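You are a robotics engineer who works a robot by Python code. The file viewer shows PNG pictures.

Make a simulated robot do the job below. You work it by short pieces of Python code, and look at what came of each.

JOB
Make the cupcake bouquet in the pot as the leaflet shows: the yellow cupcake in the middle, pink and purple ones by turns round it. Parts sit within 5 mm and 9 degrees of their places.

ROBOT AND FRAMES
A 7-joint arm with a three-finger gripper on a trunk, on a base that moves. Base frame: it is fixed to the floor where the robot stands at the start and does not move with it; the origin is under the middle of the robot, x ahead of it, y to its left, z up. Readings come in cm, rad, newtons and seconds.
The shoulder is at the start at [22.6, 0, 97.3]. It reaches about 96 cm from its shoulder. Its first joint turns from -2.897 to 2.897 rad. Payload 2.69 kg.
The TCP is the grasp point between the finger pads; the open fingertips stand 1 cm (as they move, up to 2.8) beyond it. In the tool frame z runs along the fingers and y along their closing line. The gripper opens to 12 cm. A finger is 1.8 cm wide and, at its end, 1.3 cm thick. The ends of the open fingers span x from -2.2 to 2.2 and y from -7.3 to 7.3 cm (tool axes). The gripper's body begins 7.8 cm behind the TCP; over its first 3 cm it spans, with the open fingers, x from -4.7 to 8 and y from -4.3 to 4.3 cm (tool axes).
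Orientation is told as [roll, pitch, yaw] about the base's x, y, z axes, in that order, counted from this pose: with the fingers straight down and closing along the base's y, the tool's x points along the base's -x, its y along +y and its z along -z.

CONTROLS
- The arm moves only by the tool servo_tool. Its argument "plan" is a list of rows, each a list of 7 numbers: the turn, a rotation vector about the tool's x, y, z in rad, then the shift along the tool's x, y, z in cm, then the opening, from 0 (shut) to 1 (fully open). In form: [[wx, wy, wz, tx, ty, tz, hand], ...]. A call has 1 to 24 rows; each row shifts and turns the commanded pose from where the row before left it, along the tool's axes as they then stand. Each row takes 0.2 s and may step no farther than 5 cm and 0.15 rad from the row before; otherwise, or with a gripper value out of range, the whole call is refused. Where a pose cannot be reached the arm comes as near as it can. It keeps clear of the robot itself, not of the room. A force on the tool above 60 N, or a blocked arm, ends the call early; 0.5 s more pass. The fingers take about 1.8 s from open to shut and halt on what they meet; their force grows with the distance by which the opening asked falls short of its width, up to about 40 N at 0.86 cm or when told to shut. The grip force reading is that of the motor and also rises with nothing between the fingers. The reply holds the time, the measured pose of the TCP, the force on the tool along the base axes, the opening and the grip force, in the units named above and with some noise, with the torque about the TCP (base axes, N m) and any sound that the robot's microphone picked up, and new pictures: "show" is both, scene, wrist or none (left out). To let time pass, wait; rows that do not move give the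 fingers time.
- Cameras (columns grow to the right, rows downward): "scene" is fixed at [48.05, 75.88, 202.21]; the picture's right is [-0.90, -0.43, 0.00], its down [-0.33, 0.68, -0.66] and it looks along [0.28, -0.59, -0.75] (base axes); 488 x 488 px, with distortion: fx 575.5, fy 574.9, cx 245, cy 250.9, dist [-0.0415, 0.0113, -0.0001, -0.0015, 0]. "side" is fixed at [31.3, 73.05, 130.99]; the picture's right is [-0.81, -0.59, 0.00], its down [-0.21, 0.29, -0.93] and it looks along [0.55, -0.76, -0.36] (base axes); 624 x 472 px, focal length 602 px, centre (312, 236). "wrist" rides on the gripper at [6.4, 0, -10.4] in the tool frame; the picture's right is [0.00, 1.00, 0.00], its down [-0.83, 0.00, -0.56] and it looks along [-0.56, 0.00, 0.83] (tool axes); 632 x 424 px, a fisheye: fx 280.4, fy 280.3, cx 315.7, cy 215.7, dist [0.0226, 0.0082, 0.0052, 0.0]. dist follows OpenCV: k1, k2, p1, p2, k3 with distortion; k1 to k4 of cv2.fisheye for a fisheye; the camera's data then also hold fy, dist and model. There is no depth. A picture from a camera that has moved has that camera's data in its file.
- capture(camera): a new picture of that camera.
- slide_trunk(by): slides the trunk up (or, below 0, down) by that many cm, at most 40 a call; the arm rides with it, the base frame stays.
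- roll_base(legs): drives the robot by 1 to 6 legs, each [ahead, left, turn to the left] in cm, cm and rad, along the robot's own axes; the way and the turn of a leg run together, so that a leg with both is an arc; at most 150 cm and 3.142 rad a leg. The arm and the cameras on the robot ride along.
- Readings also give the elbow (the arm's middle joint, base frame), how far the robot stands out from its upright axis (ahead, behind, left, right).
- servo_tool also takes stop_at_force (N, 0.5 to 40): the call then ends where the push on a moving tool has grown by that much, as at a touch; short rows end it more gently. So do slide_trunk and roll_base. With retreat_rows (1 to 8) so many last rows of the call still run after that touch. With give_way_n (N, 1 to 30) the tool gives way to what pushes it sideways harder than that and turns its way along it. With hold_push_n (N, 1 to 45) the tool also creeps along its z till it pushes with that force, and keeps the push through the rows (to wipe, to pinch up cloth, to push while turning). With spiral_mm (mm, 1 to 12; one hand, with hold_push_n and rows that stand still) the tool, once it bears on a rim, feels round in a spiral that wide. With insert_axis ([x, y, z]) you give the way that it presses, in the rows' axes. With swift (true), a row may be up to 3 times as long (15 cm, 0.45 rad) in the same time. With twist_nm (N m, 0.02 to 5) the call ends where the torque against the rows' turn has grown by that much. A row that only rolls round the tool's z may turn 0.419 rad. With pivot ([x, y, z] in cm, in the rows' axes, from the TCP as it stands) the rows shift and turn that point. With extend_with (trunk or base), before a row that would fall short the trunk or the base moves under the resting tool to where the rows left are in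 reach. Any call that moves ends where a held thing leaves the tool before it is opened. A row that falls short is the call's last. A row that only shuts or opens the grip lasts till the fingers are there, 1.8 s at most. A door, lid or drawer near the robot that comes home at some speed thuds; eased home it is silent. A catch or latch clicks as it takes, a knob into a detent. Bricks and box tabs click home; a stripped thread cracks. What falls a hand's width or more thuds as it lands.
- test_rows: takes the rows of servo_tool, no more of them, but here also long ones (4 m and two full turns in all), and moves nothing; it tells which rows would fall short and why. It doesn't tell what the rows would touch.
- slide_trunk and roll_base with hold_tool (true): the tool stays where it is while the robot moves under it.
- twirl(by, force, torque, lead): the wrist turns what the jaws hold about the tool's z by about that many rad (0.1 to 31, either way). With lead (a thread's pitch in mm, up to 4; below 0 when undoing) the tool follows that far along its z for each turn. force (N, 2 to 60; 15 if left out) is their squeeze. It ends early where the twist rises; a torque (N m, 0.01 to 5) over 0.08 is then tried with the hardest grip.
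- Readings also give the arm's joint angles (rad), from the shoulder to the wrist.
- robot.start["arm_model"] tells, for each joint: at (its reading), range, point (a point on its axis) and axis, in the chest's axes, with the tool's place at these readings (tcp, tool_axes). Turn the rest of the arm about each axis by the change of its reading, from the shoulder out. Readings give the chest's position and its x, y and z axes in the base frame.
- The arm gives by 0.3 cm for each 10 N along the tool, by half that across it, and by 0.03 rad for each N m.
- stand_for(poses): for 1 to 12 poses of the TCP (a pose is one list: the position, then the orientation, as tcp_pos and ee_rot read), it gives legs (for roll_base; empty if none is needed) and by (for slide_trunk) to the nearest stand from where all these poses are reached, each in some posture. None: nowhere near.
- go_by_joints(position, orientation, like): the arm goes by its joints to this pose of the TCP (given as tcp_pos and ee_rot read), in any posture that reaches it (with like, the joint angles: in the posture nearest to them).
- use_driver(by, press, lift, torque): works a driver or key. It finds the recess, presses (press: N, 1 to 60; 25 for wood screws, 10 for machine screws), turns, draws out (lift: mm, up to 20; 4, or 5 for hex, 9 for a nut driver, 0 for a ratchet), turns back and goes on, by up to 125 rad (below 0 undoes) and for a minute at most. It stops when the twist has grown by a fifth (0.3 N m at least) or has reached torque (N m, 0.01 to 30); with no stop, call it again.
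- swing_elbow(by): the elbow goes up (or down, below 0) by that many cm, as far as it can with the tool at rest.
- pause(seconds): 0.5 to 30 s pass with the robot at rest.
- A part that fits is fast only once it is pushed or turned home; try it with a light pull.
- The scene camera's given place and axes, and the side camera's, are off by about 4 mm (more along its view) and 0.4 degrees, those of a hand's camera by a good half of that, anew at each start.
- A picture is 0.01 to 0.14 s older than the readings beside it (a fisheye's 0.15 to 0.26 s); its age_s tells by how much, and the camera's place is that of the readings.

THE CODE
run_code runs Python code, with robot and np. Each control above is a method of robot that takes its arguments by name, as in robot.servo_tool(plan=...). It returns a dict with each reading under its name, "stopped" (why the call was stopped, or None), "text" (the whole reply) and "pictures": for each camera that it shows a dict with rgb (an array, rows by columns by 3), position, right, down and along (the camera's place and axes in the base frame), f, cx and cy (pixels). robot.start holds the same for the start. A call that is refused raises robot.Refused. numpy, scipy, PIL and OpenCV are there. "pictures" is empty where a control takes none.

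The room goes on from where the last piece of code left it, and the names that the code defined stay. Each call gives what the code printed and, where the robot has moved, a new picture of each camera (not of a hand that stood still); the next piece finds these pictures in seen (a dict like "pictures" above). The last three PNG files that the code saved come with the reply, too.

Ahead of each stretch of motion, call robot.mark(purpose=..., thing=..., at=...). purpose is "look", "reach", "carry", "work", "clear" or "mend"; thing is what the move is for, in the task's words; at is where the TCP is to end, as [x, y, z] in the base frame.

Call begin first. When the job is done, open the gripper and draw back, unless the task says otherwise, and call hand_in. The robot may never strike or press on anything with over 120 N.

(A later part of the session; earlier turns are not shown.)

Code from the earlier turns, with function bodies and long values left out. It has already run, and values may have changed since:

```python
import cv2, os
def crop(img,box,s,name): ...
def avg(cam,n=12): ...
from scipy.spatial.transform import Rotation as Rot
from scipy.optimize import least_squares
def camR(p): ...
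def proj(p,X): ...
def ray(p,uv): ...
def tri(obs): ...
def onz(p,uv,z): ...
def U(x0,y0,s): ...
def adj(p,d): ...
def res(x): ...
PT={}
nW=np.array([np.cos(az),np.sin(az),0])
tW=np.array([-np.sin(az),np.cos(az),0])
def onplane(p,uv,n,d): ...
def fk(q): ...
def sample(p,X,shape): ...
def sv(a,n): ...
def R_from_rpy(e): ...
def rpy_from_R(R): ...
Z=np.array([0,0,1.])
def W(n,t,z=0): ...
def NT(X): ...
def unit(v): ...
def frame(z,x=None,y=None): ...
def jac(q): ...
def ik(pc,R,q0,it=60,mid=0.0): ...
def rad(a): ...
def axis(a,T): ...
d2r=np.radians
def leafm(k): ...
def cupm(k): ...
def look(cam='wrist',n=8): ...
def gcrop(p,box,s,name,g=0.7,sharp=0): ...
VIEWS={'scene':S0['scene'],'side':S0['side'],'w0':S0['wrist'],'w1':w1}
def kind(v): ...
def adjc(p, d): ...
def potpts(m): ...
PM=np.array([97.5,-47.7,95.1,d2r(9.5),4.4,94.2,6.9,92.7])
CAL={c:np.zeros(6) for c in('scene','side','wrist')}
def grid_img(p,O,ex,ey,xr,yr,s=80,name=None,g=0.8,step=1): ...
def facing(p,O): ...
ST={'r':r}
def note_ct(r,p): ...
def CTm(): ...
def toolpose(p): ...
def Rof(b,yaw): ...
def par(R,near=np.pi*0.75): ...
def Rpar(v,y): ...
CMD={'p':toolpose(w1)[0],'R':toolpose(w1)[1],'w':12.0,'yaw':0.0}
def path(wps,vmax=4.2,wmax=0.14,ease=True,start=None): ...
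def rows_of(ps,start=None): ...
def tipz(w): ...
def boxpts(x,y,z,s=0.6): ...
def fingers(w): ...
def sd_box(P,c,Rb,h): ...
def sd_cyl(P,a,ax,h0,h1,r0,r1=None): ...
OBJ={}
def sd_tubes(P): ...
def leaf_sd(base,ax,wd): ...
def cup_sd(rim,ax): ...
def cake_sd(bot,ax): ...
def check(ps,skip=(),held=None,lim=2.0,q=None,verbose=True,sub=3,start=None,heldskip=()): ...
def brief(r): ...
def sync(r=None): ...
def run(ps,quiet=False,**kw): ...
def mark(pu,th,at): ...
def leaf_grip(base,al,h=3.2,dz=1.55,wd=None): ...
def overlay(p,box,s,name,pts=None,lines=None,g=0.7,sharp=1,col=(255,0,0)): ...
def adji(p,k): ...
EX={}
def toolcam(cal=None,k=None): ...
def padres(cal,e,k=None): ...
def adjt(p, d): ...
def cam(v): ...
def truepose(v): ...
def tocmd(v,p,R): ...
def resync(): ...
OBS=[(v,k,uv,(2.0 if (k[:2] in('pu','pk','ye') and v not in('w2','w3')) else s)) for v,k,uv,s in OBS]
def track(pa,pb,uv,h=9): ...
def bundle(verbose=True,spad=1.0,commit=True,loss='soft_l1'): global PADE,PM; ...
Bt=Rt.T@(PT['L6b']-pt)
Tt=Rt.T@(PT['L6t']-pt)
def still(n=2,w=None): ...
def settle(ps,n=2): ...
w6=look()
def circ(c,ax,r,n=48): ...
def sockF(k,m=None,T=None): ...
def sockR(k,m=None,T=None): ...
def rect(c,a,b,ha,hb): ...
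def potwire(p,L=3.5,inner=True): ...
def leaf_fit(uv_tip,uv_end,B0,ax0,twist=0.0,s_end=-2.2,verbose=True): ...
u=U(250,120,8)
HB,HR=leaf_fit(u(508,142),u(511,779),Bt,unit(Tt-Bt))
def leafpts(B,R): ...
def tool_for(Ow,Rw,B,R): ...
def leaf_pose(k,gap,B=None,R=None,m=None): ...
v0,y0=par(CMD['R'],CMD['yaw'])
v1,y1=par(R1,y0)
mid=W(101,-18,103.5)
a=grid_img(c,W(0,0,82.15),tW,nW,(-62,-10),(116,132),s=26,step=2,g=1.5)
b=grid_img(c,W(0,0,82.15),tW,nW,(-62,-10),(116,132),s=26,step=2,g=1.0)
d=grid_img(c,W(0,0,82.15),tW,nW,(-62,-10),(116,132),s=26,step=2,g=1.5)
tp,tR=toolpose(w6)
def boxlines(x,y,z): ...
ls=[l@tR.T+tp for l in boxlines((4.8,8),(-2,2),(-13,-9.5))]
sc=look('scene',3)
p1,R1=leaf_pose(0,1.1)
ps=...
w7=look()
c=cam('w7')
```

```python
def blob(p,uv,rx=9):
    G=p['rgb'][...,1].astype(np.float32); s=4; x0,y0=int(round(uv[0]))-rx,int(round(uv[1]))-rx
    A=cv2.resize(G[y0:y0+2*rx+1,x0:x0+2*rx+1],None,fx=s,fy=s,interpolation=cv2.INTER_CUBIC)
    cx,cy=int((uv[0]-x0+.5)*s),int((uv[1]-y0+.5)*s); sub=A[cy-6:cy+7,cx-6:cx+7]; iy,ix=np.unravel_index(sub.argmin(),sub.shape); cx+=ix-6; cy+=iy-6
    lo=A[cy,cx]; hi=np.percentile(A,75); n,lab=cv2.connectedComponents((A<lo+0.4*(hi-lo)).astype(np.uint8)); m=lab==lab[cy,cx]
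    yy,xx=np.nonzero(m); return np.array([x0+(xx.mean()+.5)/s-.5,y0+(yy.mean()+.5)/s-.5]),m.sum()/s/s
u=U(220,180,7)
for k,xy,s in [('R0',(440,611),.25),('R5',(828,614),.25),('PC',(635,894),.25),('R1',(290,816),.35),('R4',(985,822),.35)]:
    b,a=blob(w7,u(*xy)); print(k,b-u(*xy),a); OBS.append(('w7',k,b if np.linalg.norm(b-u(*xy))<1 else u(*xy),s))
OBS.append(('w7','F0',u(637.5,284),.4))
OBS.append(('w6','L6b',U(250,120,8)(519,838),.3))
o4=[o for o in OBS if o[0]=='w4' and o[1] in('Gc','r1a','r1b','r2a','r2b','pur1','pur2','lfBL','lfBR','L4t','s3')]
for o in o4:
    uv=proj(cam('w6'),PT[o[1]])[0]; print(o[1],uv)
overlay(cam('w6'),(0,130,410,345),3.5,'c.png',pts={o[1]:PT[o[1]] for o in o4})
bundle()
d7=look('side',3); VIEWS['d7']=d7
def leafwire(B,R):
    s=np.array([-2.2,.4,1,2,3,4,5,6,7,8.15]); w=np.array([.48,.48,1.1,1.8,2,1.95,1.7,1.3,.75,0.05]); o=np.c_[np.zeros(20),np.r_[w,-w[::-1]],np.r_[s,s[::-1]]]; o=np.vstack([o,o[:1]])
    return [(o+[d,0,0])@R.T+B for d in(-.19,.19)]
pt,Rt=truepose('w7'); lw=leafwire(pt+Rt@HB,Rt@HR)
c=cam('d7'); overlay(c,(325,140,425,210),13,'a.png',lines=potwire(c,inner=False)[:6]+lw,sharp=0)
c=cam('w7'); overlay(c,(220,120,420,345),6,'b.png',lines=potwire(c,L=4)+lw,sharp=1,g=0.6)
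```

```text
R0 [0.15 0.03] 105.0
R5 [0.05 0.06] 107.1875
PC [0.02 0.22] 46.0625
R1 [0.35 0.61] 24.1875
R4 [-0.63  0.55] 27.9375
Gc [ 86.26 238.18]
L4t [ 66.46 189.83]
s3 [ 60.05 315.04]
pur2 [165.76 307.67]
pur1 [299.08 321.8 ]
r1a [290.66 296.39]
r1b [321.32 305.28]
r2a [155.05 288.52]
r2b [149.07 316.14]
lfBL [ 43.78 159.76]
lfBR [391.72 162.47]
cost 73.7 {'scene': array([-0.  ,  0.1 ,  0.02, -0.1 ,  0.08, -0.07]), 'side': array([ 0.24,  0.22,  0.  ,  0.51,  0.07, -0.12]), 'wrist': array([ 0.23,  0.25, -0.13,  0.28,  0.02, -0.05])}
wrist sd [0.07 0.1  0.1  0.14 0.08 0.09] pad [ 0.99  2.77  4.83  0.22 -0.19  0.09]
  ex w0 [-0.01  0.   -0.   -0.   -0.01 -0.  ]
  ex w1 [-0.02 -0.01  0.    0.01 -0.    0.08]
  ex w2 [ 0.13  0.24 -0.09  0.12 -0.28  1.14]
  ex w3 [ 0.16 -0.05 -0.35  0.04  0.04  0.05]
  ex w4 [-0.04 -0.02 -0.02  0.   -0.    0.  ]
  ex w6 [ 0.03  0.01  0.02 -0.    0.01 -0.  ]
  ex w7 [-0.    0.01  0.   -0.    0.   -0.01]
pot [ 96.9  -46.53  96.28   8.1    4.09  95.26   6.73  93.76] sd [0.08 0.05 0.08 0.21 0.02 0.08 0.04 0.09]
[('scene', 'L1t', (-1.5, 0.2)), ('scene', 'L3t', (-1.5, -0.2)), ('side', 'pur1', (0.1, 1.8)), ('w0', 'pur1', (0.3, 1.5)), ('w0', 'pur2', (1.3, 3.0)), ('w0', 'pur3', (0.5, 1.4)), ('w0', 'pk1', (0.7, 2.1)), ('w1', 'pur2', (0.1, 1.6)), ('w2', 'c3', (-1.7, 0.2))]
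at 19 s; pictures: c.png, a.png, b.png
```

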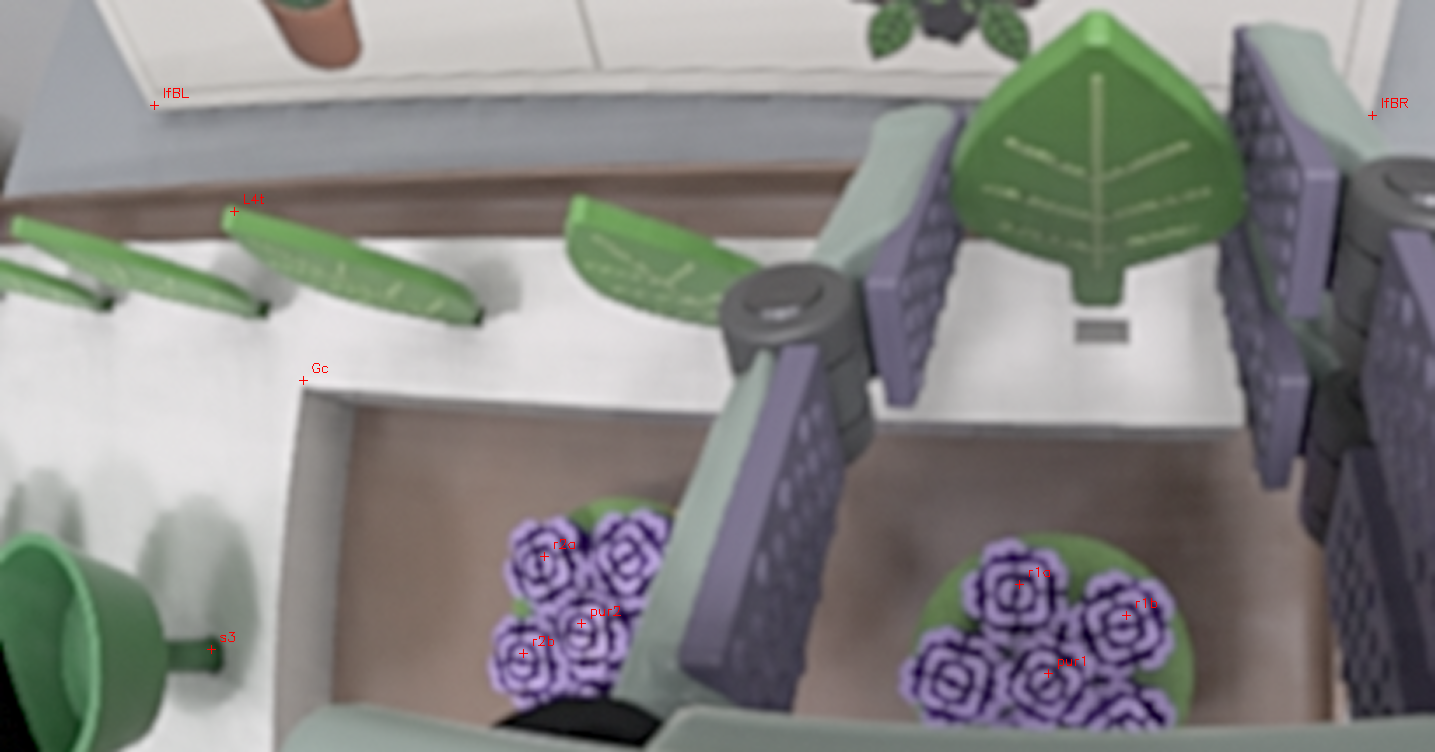

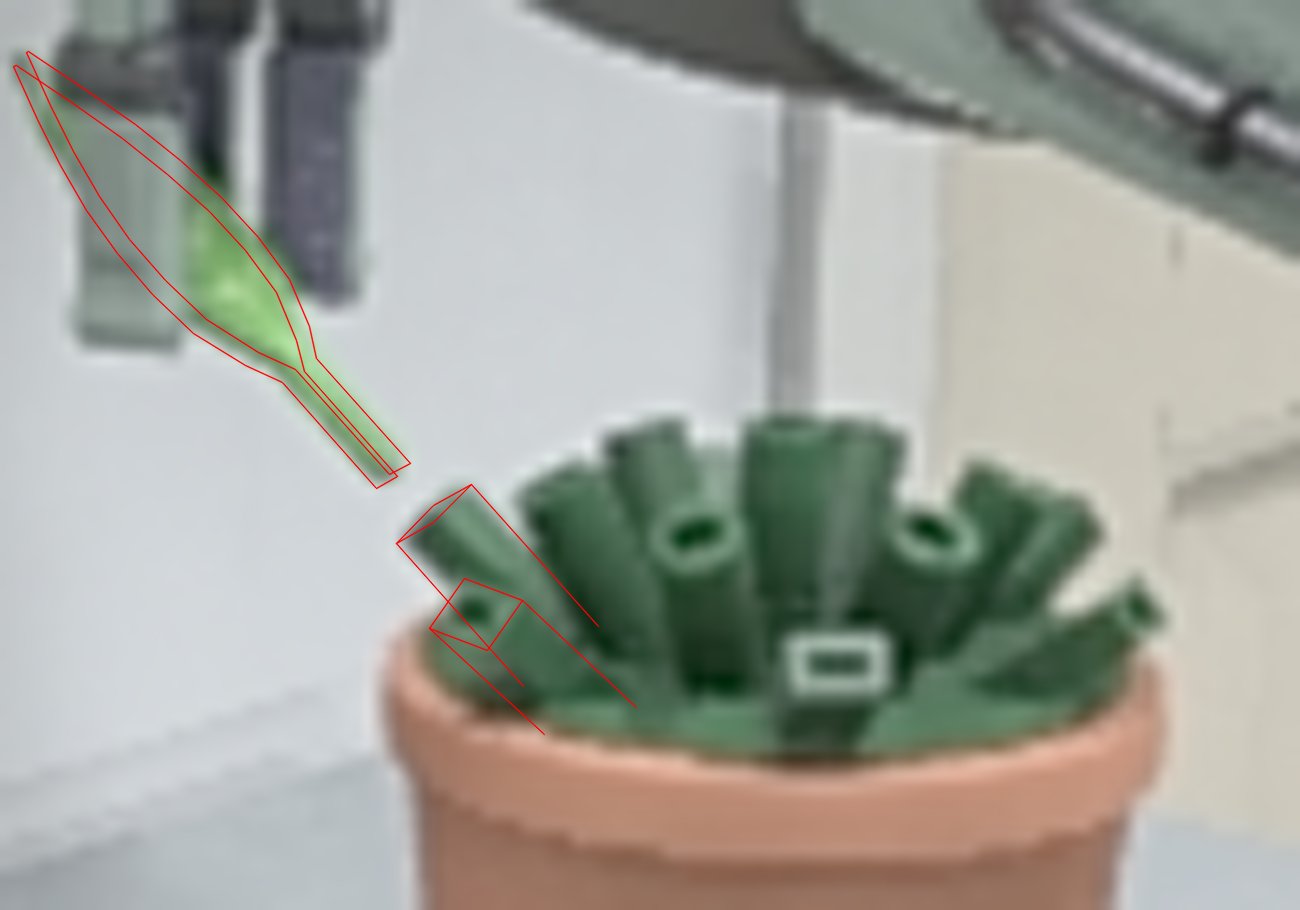

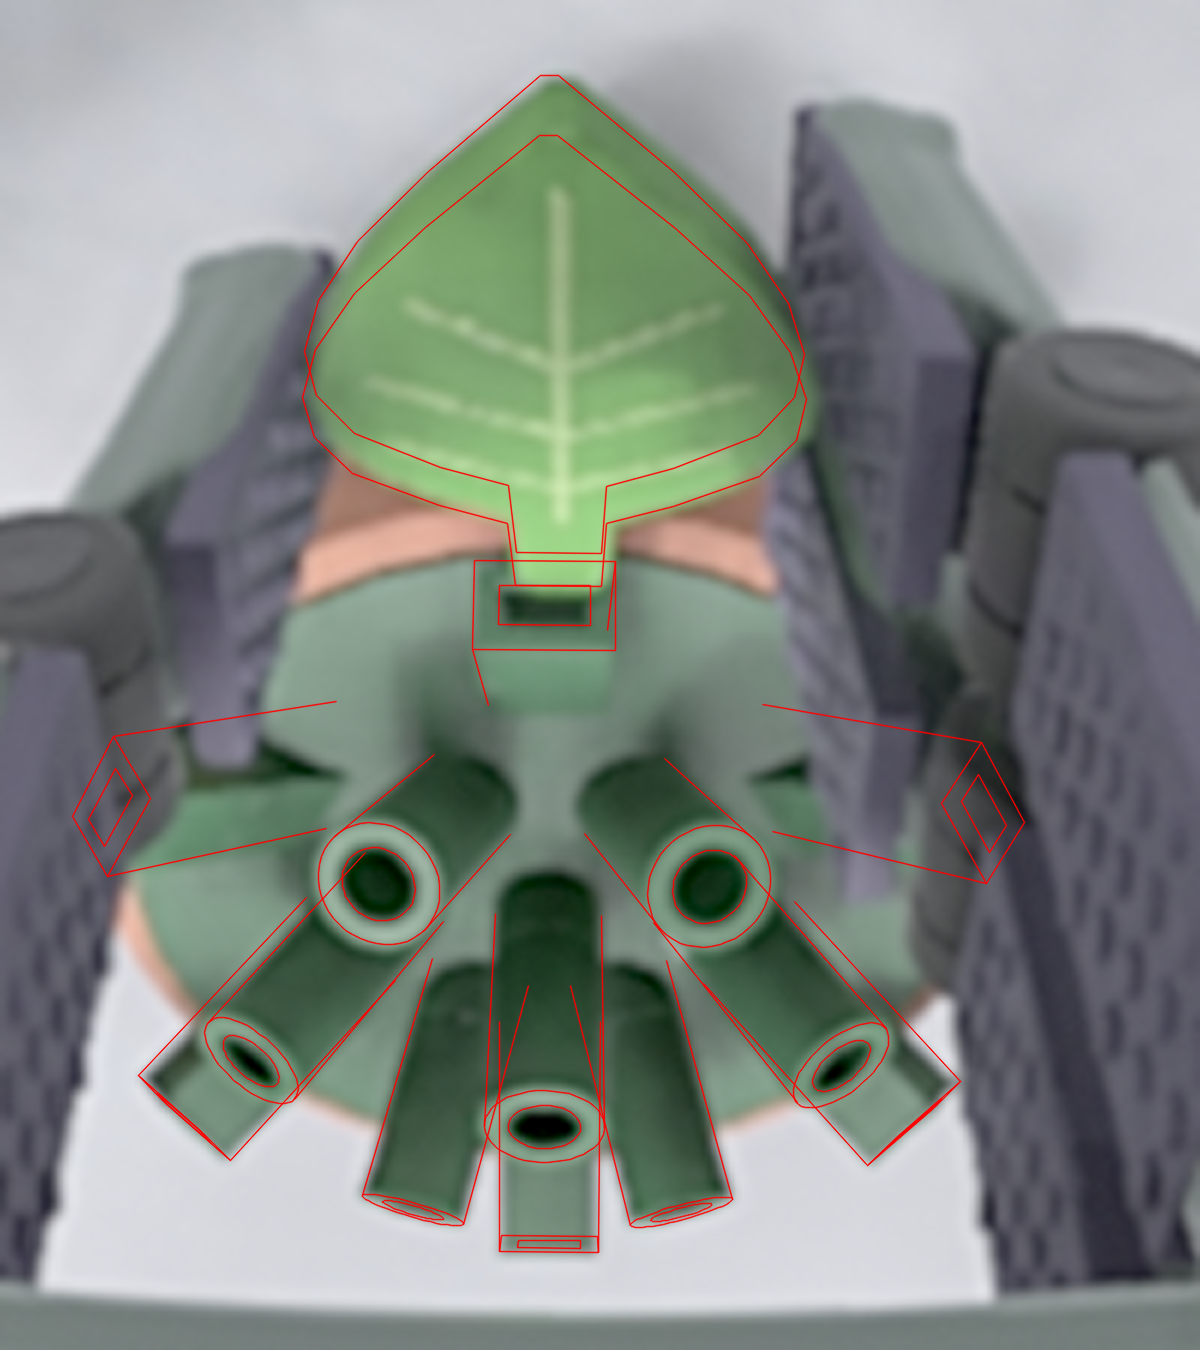

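```python
LT=d2r(49)
pt,Rt=truepose('w4'); Bt=Rt.T@(PT['L6b']-pt); Tt=Rt.T@(PT['L6t']-pt); print(Bt,Tt)
HB,HR=leaf_fit(U(250,120,8)(508,142),np.array([313.3,217.5]),Bt,unit(Tt-Bt))
def leaf_err(v,k):
    pt,Rt=truepose(v); c,ax,t=sockF(k); E=pt+Rt@(HB-2.2*HR[:,2]); n=np.cross(ax,t); a=Rt@HR[:,2]
    print('end: gap %.2f, side %.2f, normal %.2f; tilt side %.1f normal %.1f twist %.1f'%((E-c)@ax,(E-c)@t,(E-c)@n,57.3*a@t,57.3*a@n,57.3*(Rt@HR[:,1])@n))
leaf_err('w7',0)
p,R=tocmd('w7',*leaf_pose(0,0.3)); resync()
r=run(settle(path([(p,R,CMD['w'])],vmax=0.45),3))
w8=look(); VIEWS['w8']=w8
def potview(v,ks,extra=(),show=True):
    """fit this view's pose to the dark socket mouths"""
    EX.pop(v,None); p=VIEWS[v]; P=potpts(PM); c=cam(v); o=[]
    for k in ks:
        uv=proj(c,P[k])[0]; b,a=blob(p,uv); o.append((k,b)); 
    o+=list(extra); X=np.array([P[k] if isinstance(k,str) else k for k,b in o]); Bv=np.array([b for k,b in o])
    sg=np.array([.08,.08,.08,.002,.002,.002])
    f=lambda x:np.r_[(proj(adjc(adjt(p,x),CAL['wrist']),X)-Bv).ravel()/0.25,x/sg]
    s=least_squares(f,np.zeros(6),loss='soft_l1',x_scale=sg); EX[v]=s.x
    if show: print(v,'ex',s.x*[1,1,1,57.3,57.3,57.3],'res',{str(k)[:3]:(e*.25).round(1).tolist() for (k,b),e in zip(o,s.fun[:-6].reshape(-1,2))})
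    return o
potview('w8',['R0','R5','PC','R1','R4']); leaf_err('w8',0)
pt,Rt=truepose('w8'); c=cam('w8')
a=overlay(c,(280,190,350,250),10,None,lines=potwire(c)+leafwire(pt+Rt@HB,Rt@HR),g=0.7); b=gcrop(w8,(280,190,350,250),10,None,sharp=1); sv(np.hstack([a,b]),'a.png')
```

```text
[-2.54  0.11  3.64] [ 3.41  0.22 -1.86]
leaf in tool [-2.54  0.1   3.64] axis [ 0.74  0.   -0.68] alpha 47.4 side 0.1 res [ 0.  0.  0. -0.]
end: gap 1.07, side -0.22, normal -0.11; tilt side -0.1 normal 0.9 twist -0.0
t 19.8 stop: None | tcp [112.99 -29.83  98.91] F [0.3, -0.2, -0.3] T [-0.01, 0.02, 0.03] w 3.88 gf 19.3 q [-0.25  1.86  1.47  1.07  1.34  1.81 -1.01] el [ 85.38  -8.77 113.53] trunk 0.3
    ['mean force: [0.0, 0.46, -0.02]', "joints allow a turn about the tool's z of: [4.014, -2.094]"]
    off cmd (n,t,z) [ 0.13 -0.06  0.04] deg [-0.18 -0.12  0.01]
w8 ex [-0.07 -0.06 -0.01  0.    0.02  0.02] res {'R0': [0.1, 0.1], 'R5': [-0.2, 0.2], 'PC': [-0.0, 0.1], 'R1': [-0.1, -0.2], 'R4': [0.1, -0.2]}
end: gap 0.36, side -0.05, normal 0.00; tilt side 0.1 normal 0.1 twist 0.2
at 20 s; pictures: scene, wrist, side, a.png
```

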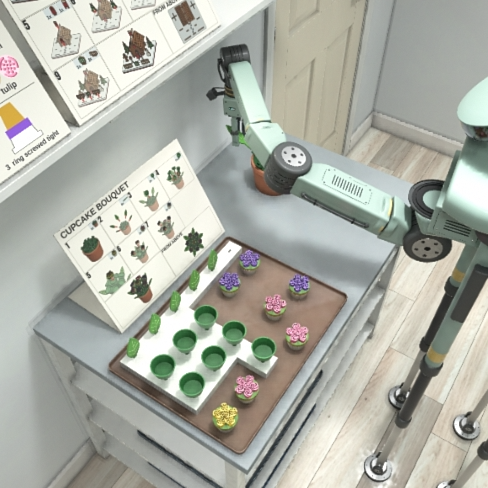

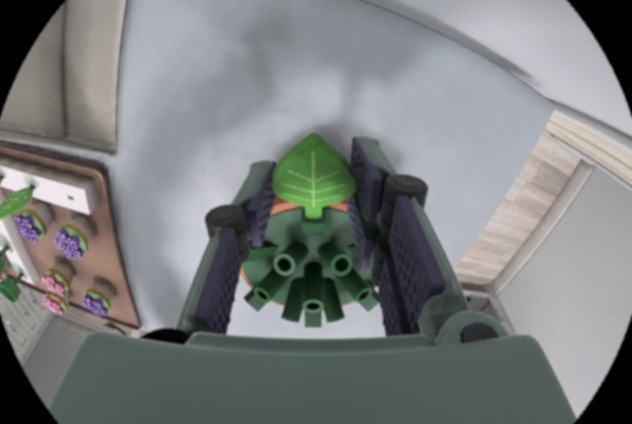

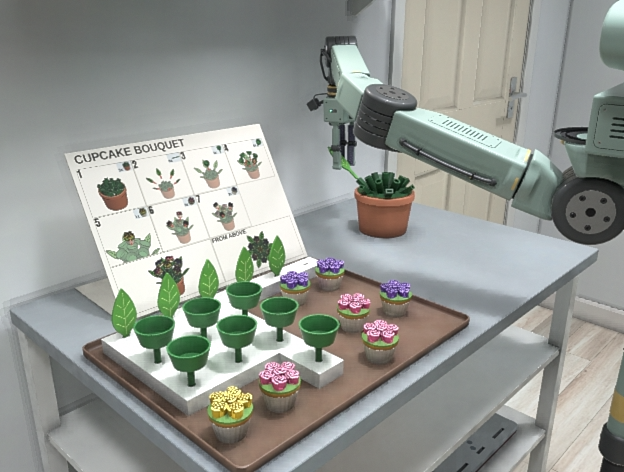

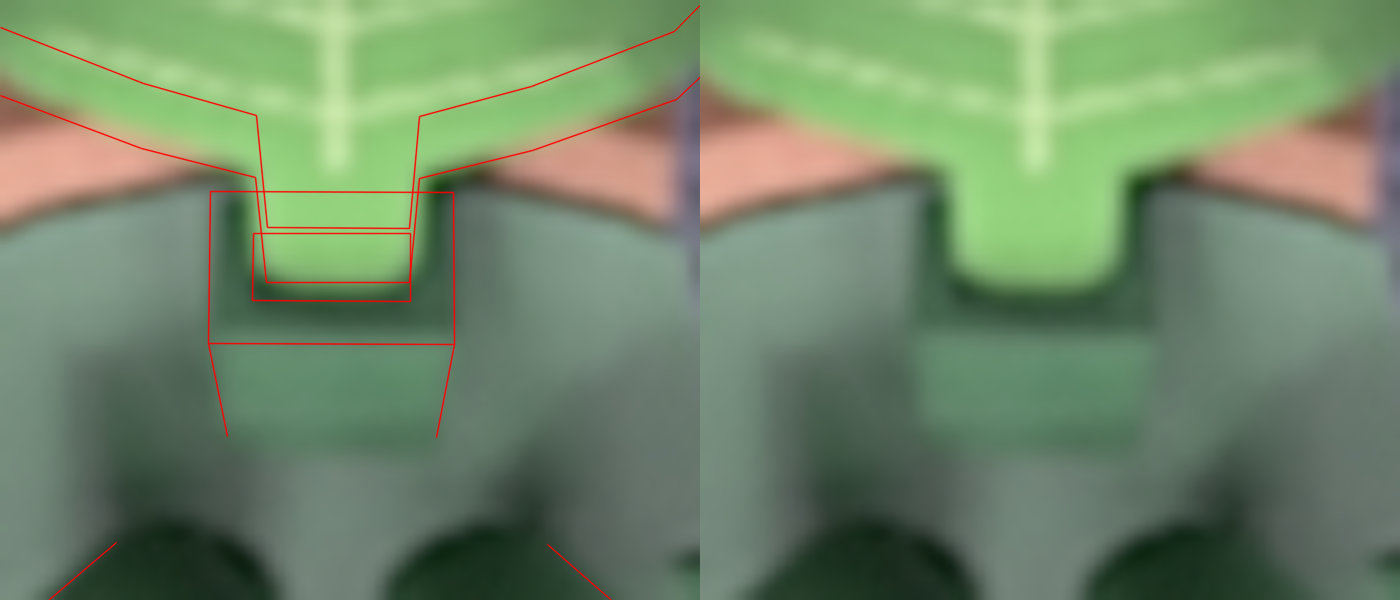

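```python
def line(d,steps,w=None,p0=None):
    p=CMD['p'] if p0 is None else p0; out=[]
    for s in np.cumsum(steps): out.append(dict(p=p+d*s,R=CMD['R'],w=CMD['w'] if w is None else w,yaw=CMD['yaw']))
    return out
resync(); ax=sockF(0)[1]; p0=CMD['p'].copy()
r=run(line(ax*-1,[.12]*6+[.25]*5+[.1]*10),stop_at_force=2.5)
print('went',(ST['p']-p0)@-ax)
r=robot.pause(seconds=0.5); brief(r)
w9=look(); VIEWS['w9']=w9; potview('w9',['R0','R5','PC','R1','R4']); leaf_err('w9',0)
pt,Rt=truepose('w9'); c=cam('w9')
overlay(c,(230,120,400,300),6,'a.png',lines=potwire(c)+leafwire(pt+Rt@HB,Rt@HR),g=0.7)
d=look('side',3); c=adjc(d,CAL['side']); overlay(c,(325,140,425,210),12,'b.png',lines=leafwire(pt+Rt@HB,Rt@HR),sharp=0)
```

```text
t 23.5 stop: stopped in row 16: the force on the tool changed by as much as was asked; the commanded pose now lies on the row's line, as far along as the tool got | tcp [111.46 -30.29  97.66] F [-0.6, 0.2, -1.0] T [0.01, 0.01, 0.0] w 3.88 gf 19.1 q [-0.29  1.84  1.46  1.18  1.33  1.78 -1.07] el [ 85.09  -7.69 113.29] trunk 0.4
    ["joints allow a turn about the tool's z of: [4.014, -2.094]", "stopped in row 16: the force on the tool changed by as much as was asked; the commanded pose now lies on the row's line, as far along as the tool got"]
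    off cmd (n,t,z) [0.47 0.23 0.55] deg [-0.07  0.1  -0.14]
went 2.2193360385258263
t 24.1 stop: None | tcp [111.48 -30.28  97.68] F [0.6, 0.8, -0.3] T [-0.01, -0.01, 0.0] w 3.88 gf 18.8 q [-0.29  1.84  1.46  1.18  1.33  1.78 -1.07] el [ 85.09  -7.69 113.29] trunk 0.4
    ['mean force: [0.45, -0.15, -0.95]']
w9 ex [-0.01  0.02  0.04  0.    0.05 -0.02] res {'R0': [0.1, 0.2], 'R5': [-0.1, 0.1], 'PC': [-0.1, 0.1], 'R1': [-0.0, -0.2], 'R4': [0.1, -0.4]}
end: gap -1.81, side -0.03, normal 0.02; tilt side 0.1 normal 0.0 twist 0.3
at 24 s; pictures: scene, wrist, side, a.png, b.png
```

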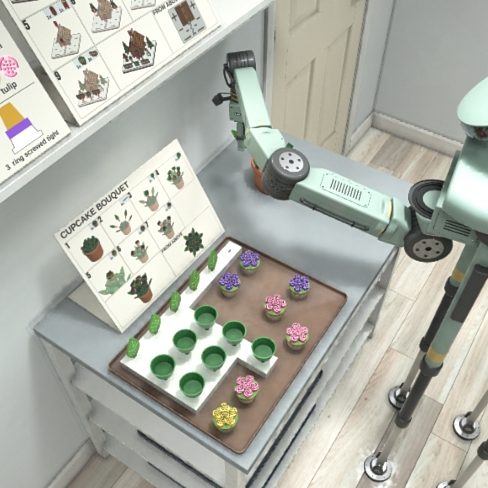

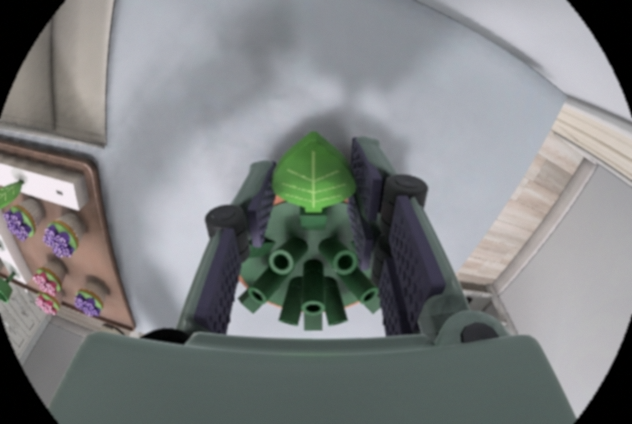

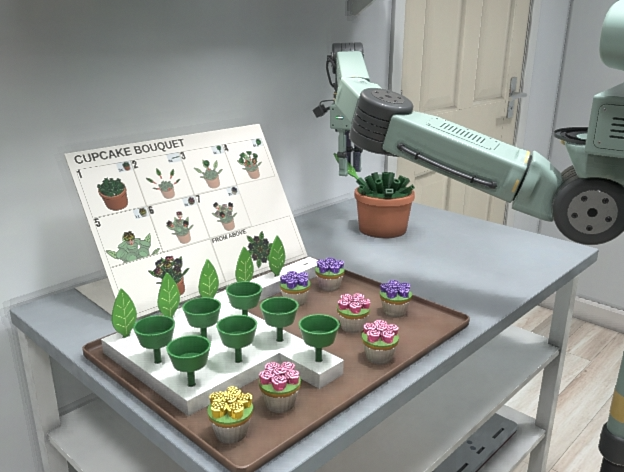

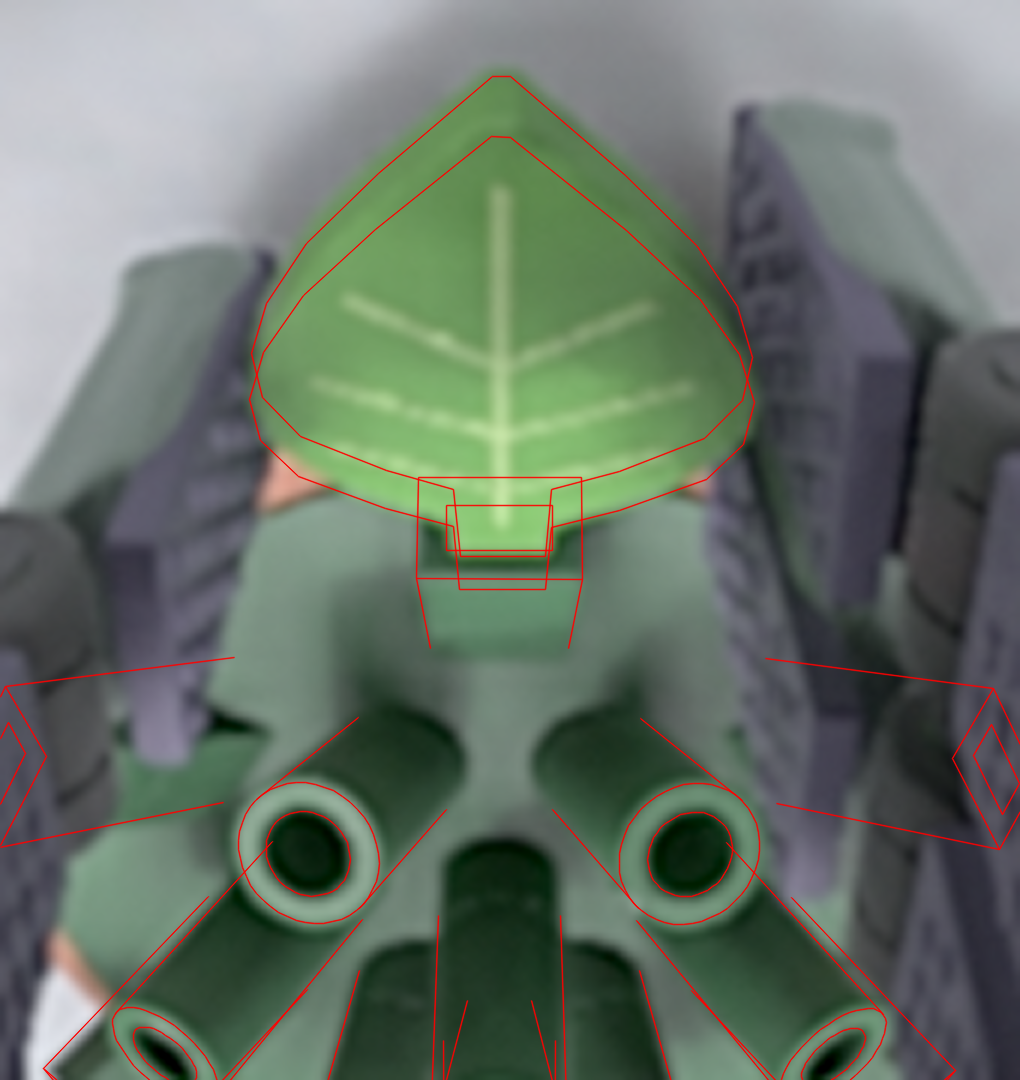

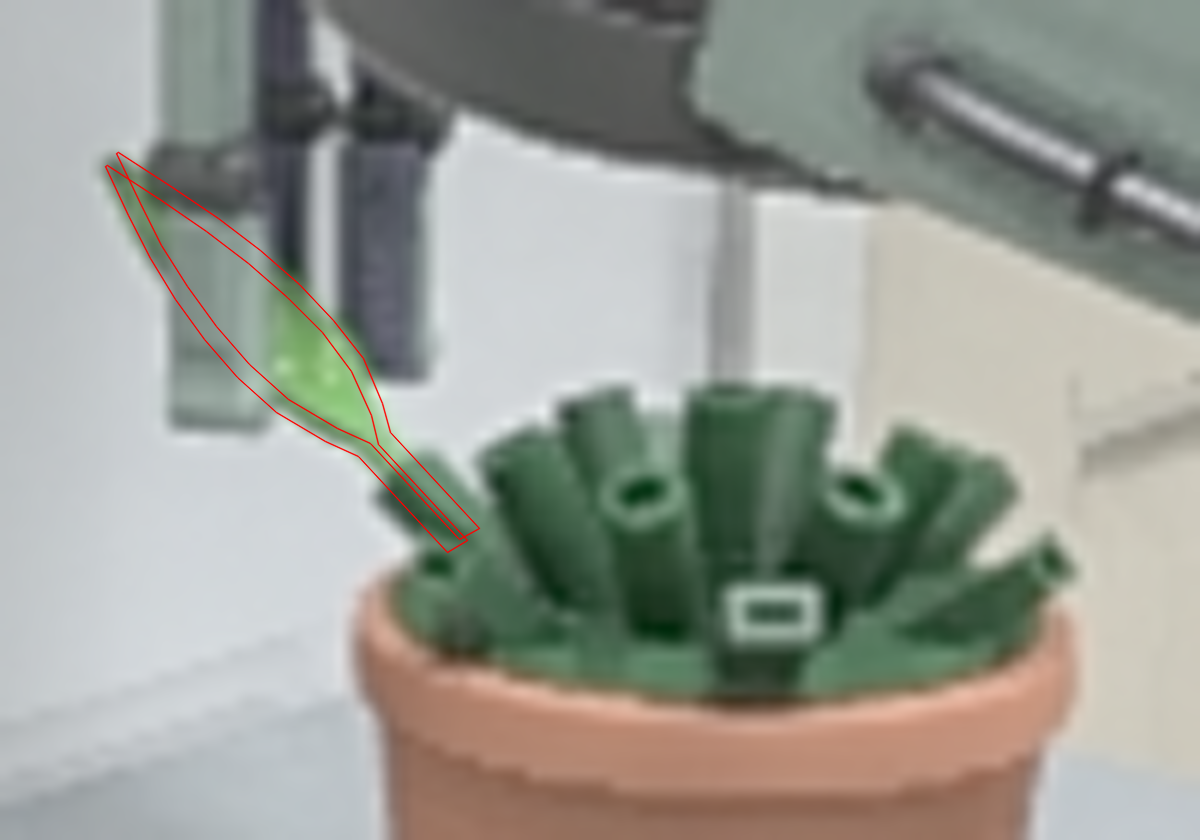

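```python
mark('work','leaf 1',CMD['p']-0.3*ax)
resync(); p0=CMD['p'].copy(); n_=np.cross(ax,sockF(0)[2]); print(n_)
r=run(line(unit(-ax+0.05*n_*np.sign(n_[0])),[.06]*14),stop_at_force=5)
print('went',(ST['p']-p0)@-ax)
r=robot.pause(seconds=0.5); brief(r)
w9=look(); VIEWS['w9']=w9; potview('w9',['R0','R5','PC','R1','R4']); leaf_err('w9',0)
pt,Rt=truepose('w9'); c=cam('w9')
overlay(c,(230,120,400,300),6,'a.png',lines=potwire(c)+leafwire(pt+Rt@HB,Rt@HR),g=0.7)
```

```text
[-0.65 -0.09  0.75]
t 26.1 stop: stopped in row 7: the force on the tool changed by as much as was asked; the commanded pose now lies on the row's line, as far along as the tool got | tcp [111.42 -30.26  97.64] F [1.4, 0.7, -0.9] T [-0.02, -0.04, 0.04] w 3.88 gf 19.9 q [-0.3   1.84  1.46  1.19  1.33  1.78 -1.08] el [ 84.94  -7.46 113.11] trunk 0.4
    ["joints allow a turn about the tool's z of: [4.014, -2.094]", "stopped in row 7: the force on the tool changed by as much as was asked; the commanded pose now lies on the row's line, as far along as the tool got"]
    off cmd (n,t,z) [0.45 0.1  0.49] deg [-0.02 -0.04 -0.02]
went 0.17318873967925327
t 26.6 stop: None | tcp [111.42 -30.26  97.64] F [1.1, 0.5, -0.6] T [0.01, 0.01, 0.02] w 3.88 gf 19.6 q [-0.3   1.84  1.46  1.19  1.33  1.78 -1.08] el [ 84.94  -7.46 113.11] trunk 0.4
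    ['mean force: [1.49, 0.07, 0.18]']
w9 ex [ 0.07 -0.03 -0.01  0.02  0.04 -0.01] res {'R0': [-0.1, 0.2], 'R5': [0.1, 0.1], 'PC': [-0.1, 0.1], 'R1': [-0.1, -0.2], 'R4': [0.2, -0.5]}
end: gap -1.89, side -0.01, normal 0.02; tilt side 0.1 normal 0.0 twist 0.3
at 27 s; pictures: scene, wrist, side, a.png
```

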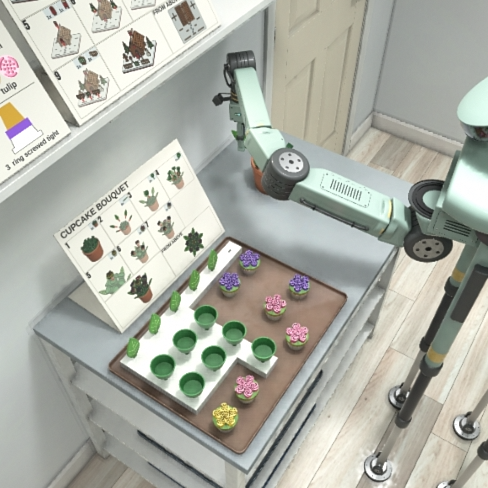

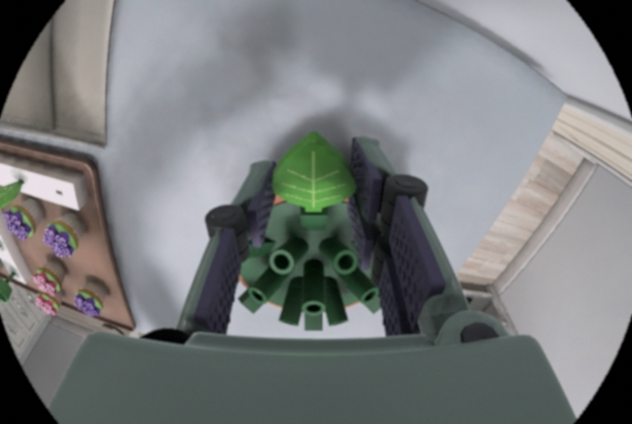

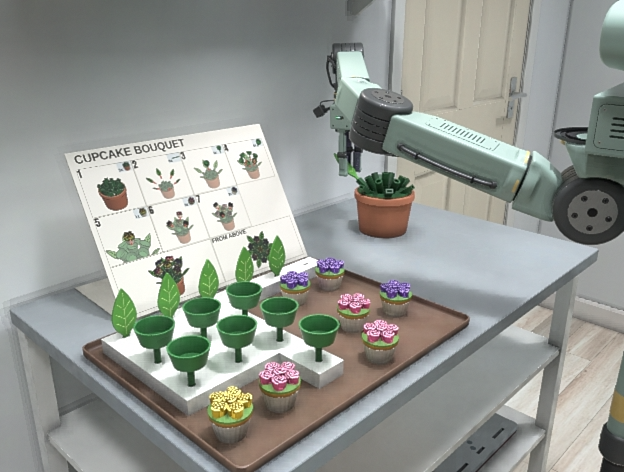

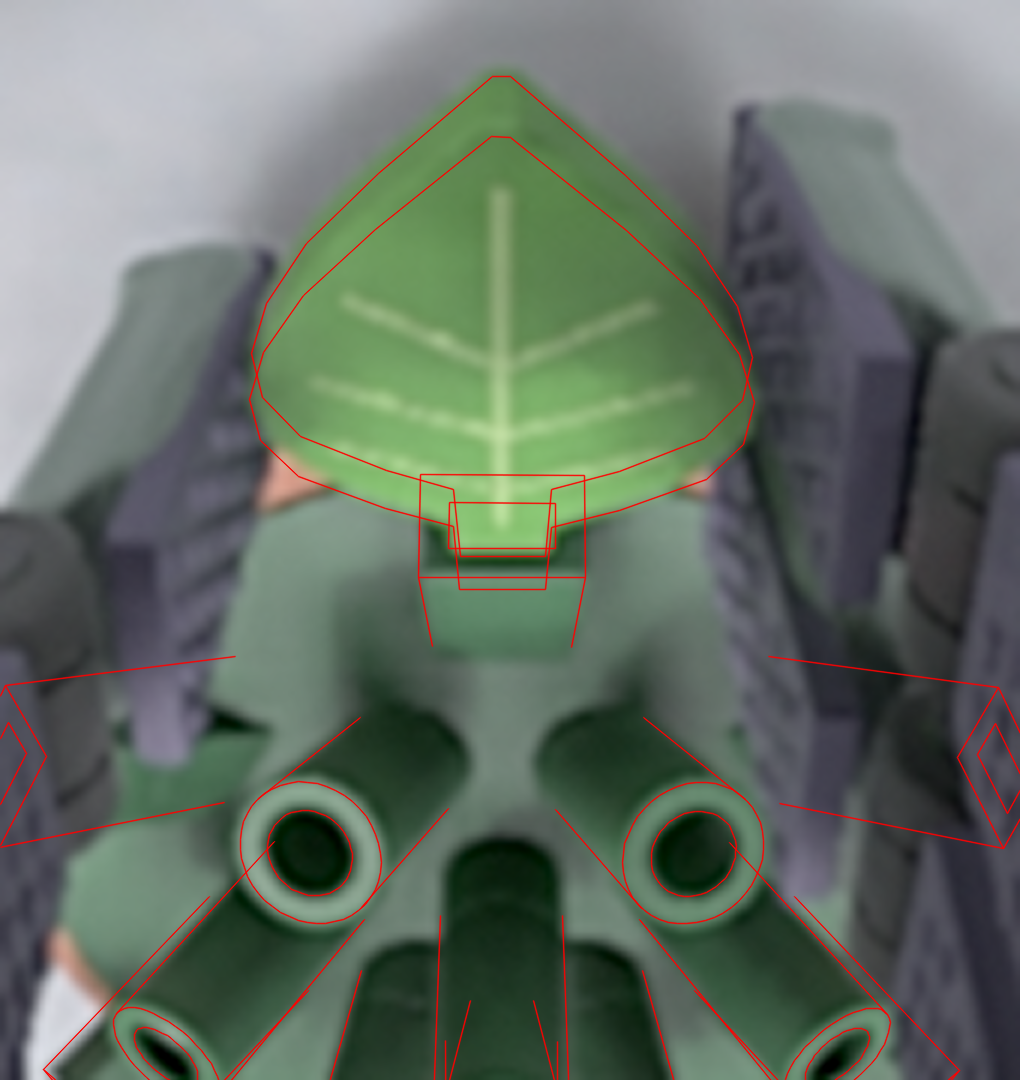

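```python
mark('clear','leaf 1',CMD['p']+6*Z)
resync(); r=run(still(4,5.2))
w10=look(); VIEWS['w10']=w10; potview('w10',['R0','R5','PC','R1','R4'])
pt,Rt=truepose('w10'); c=cam('w10')
overlay(c,(230,100,400,280),6,'a.png',lines=potwire(c)+leafwire(pt+Rt@HB,Rt@HR),g=0.7)
d=look('side',3); c=adjc(d,CAL['side']); overlay(c,(325,140,425,210),12,'b.png',lines=leafwire(pt+Rt@HB,Rt@HR),sharp=0)
```

```text
t 27.9 stop: None | tcp [111.43 -30.26  97.64] F [0.6, -0.5, 0.0] T [-0.03, -0.02, 0.01] w 5.17 gf 0.1 q [-0.29  1.84  1.46  1.18  1.32  1.78 -1.07] el [ 84.85  -7.26 113.19] trunk 0.4
    ['mean force: [0.02, 0.13, 0.23]', "joints allow a turn about the tool's z of: [4.014, -2.094]"]
    off cmd (n,t,z) [ 0.03 -0.01  0.11] deg [-0.25  0.33  0.14]
w10 ex [ 0.07 -0.07  0.07  0.01  0.05 -0.  ] res {'R0': [0.1, 0.1], 'R5': [-0.1, 0.1], 'PC': [-0.2, 0.1], 'R1': [-0.0, -0.1], 'R4': [0.2, -0.3]}
at 28 s; pictures: scene, wrist, side, a.png, b.png
```

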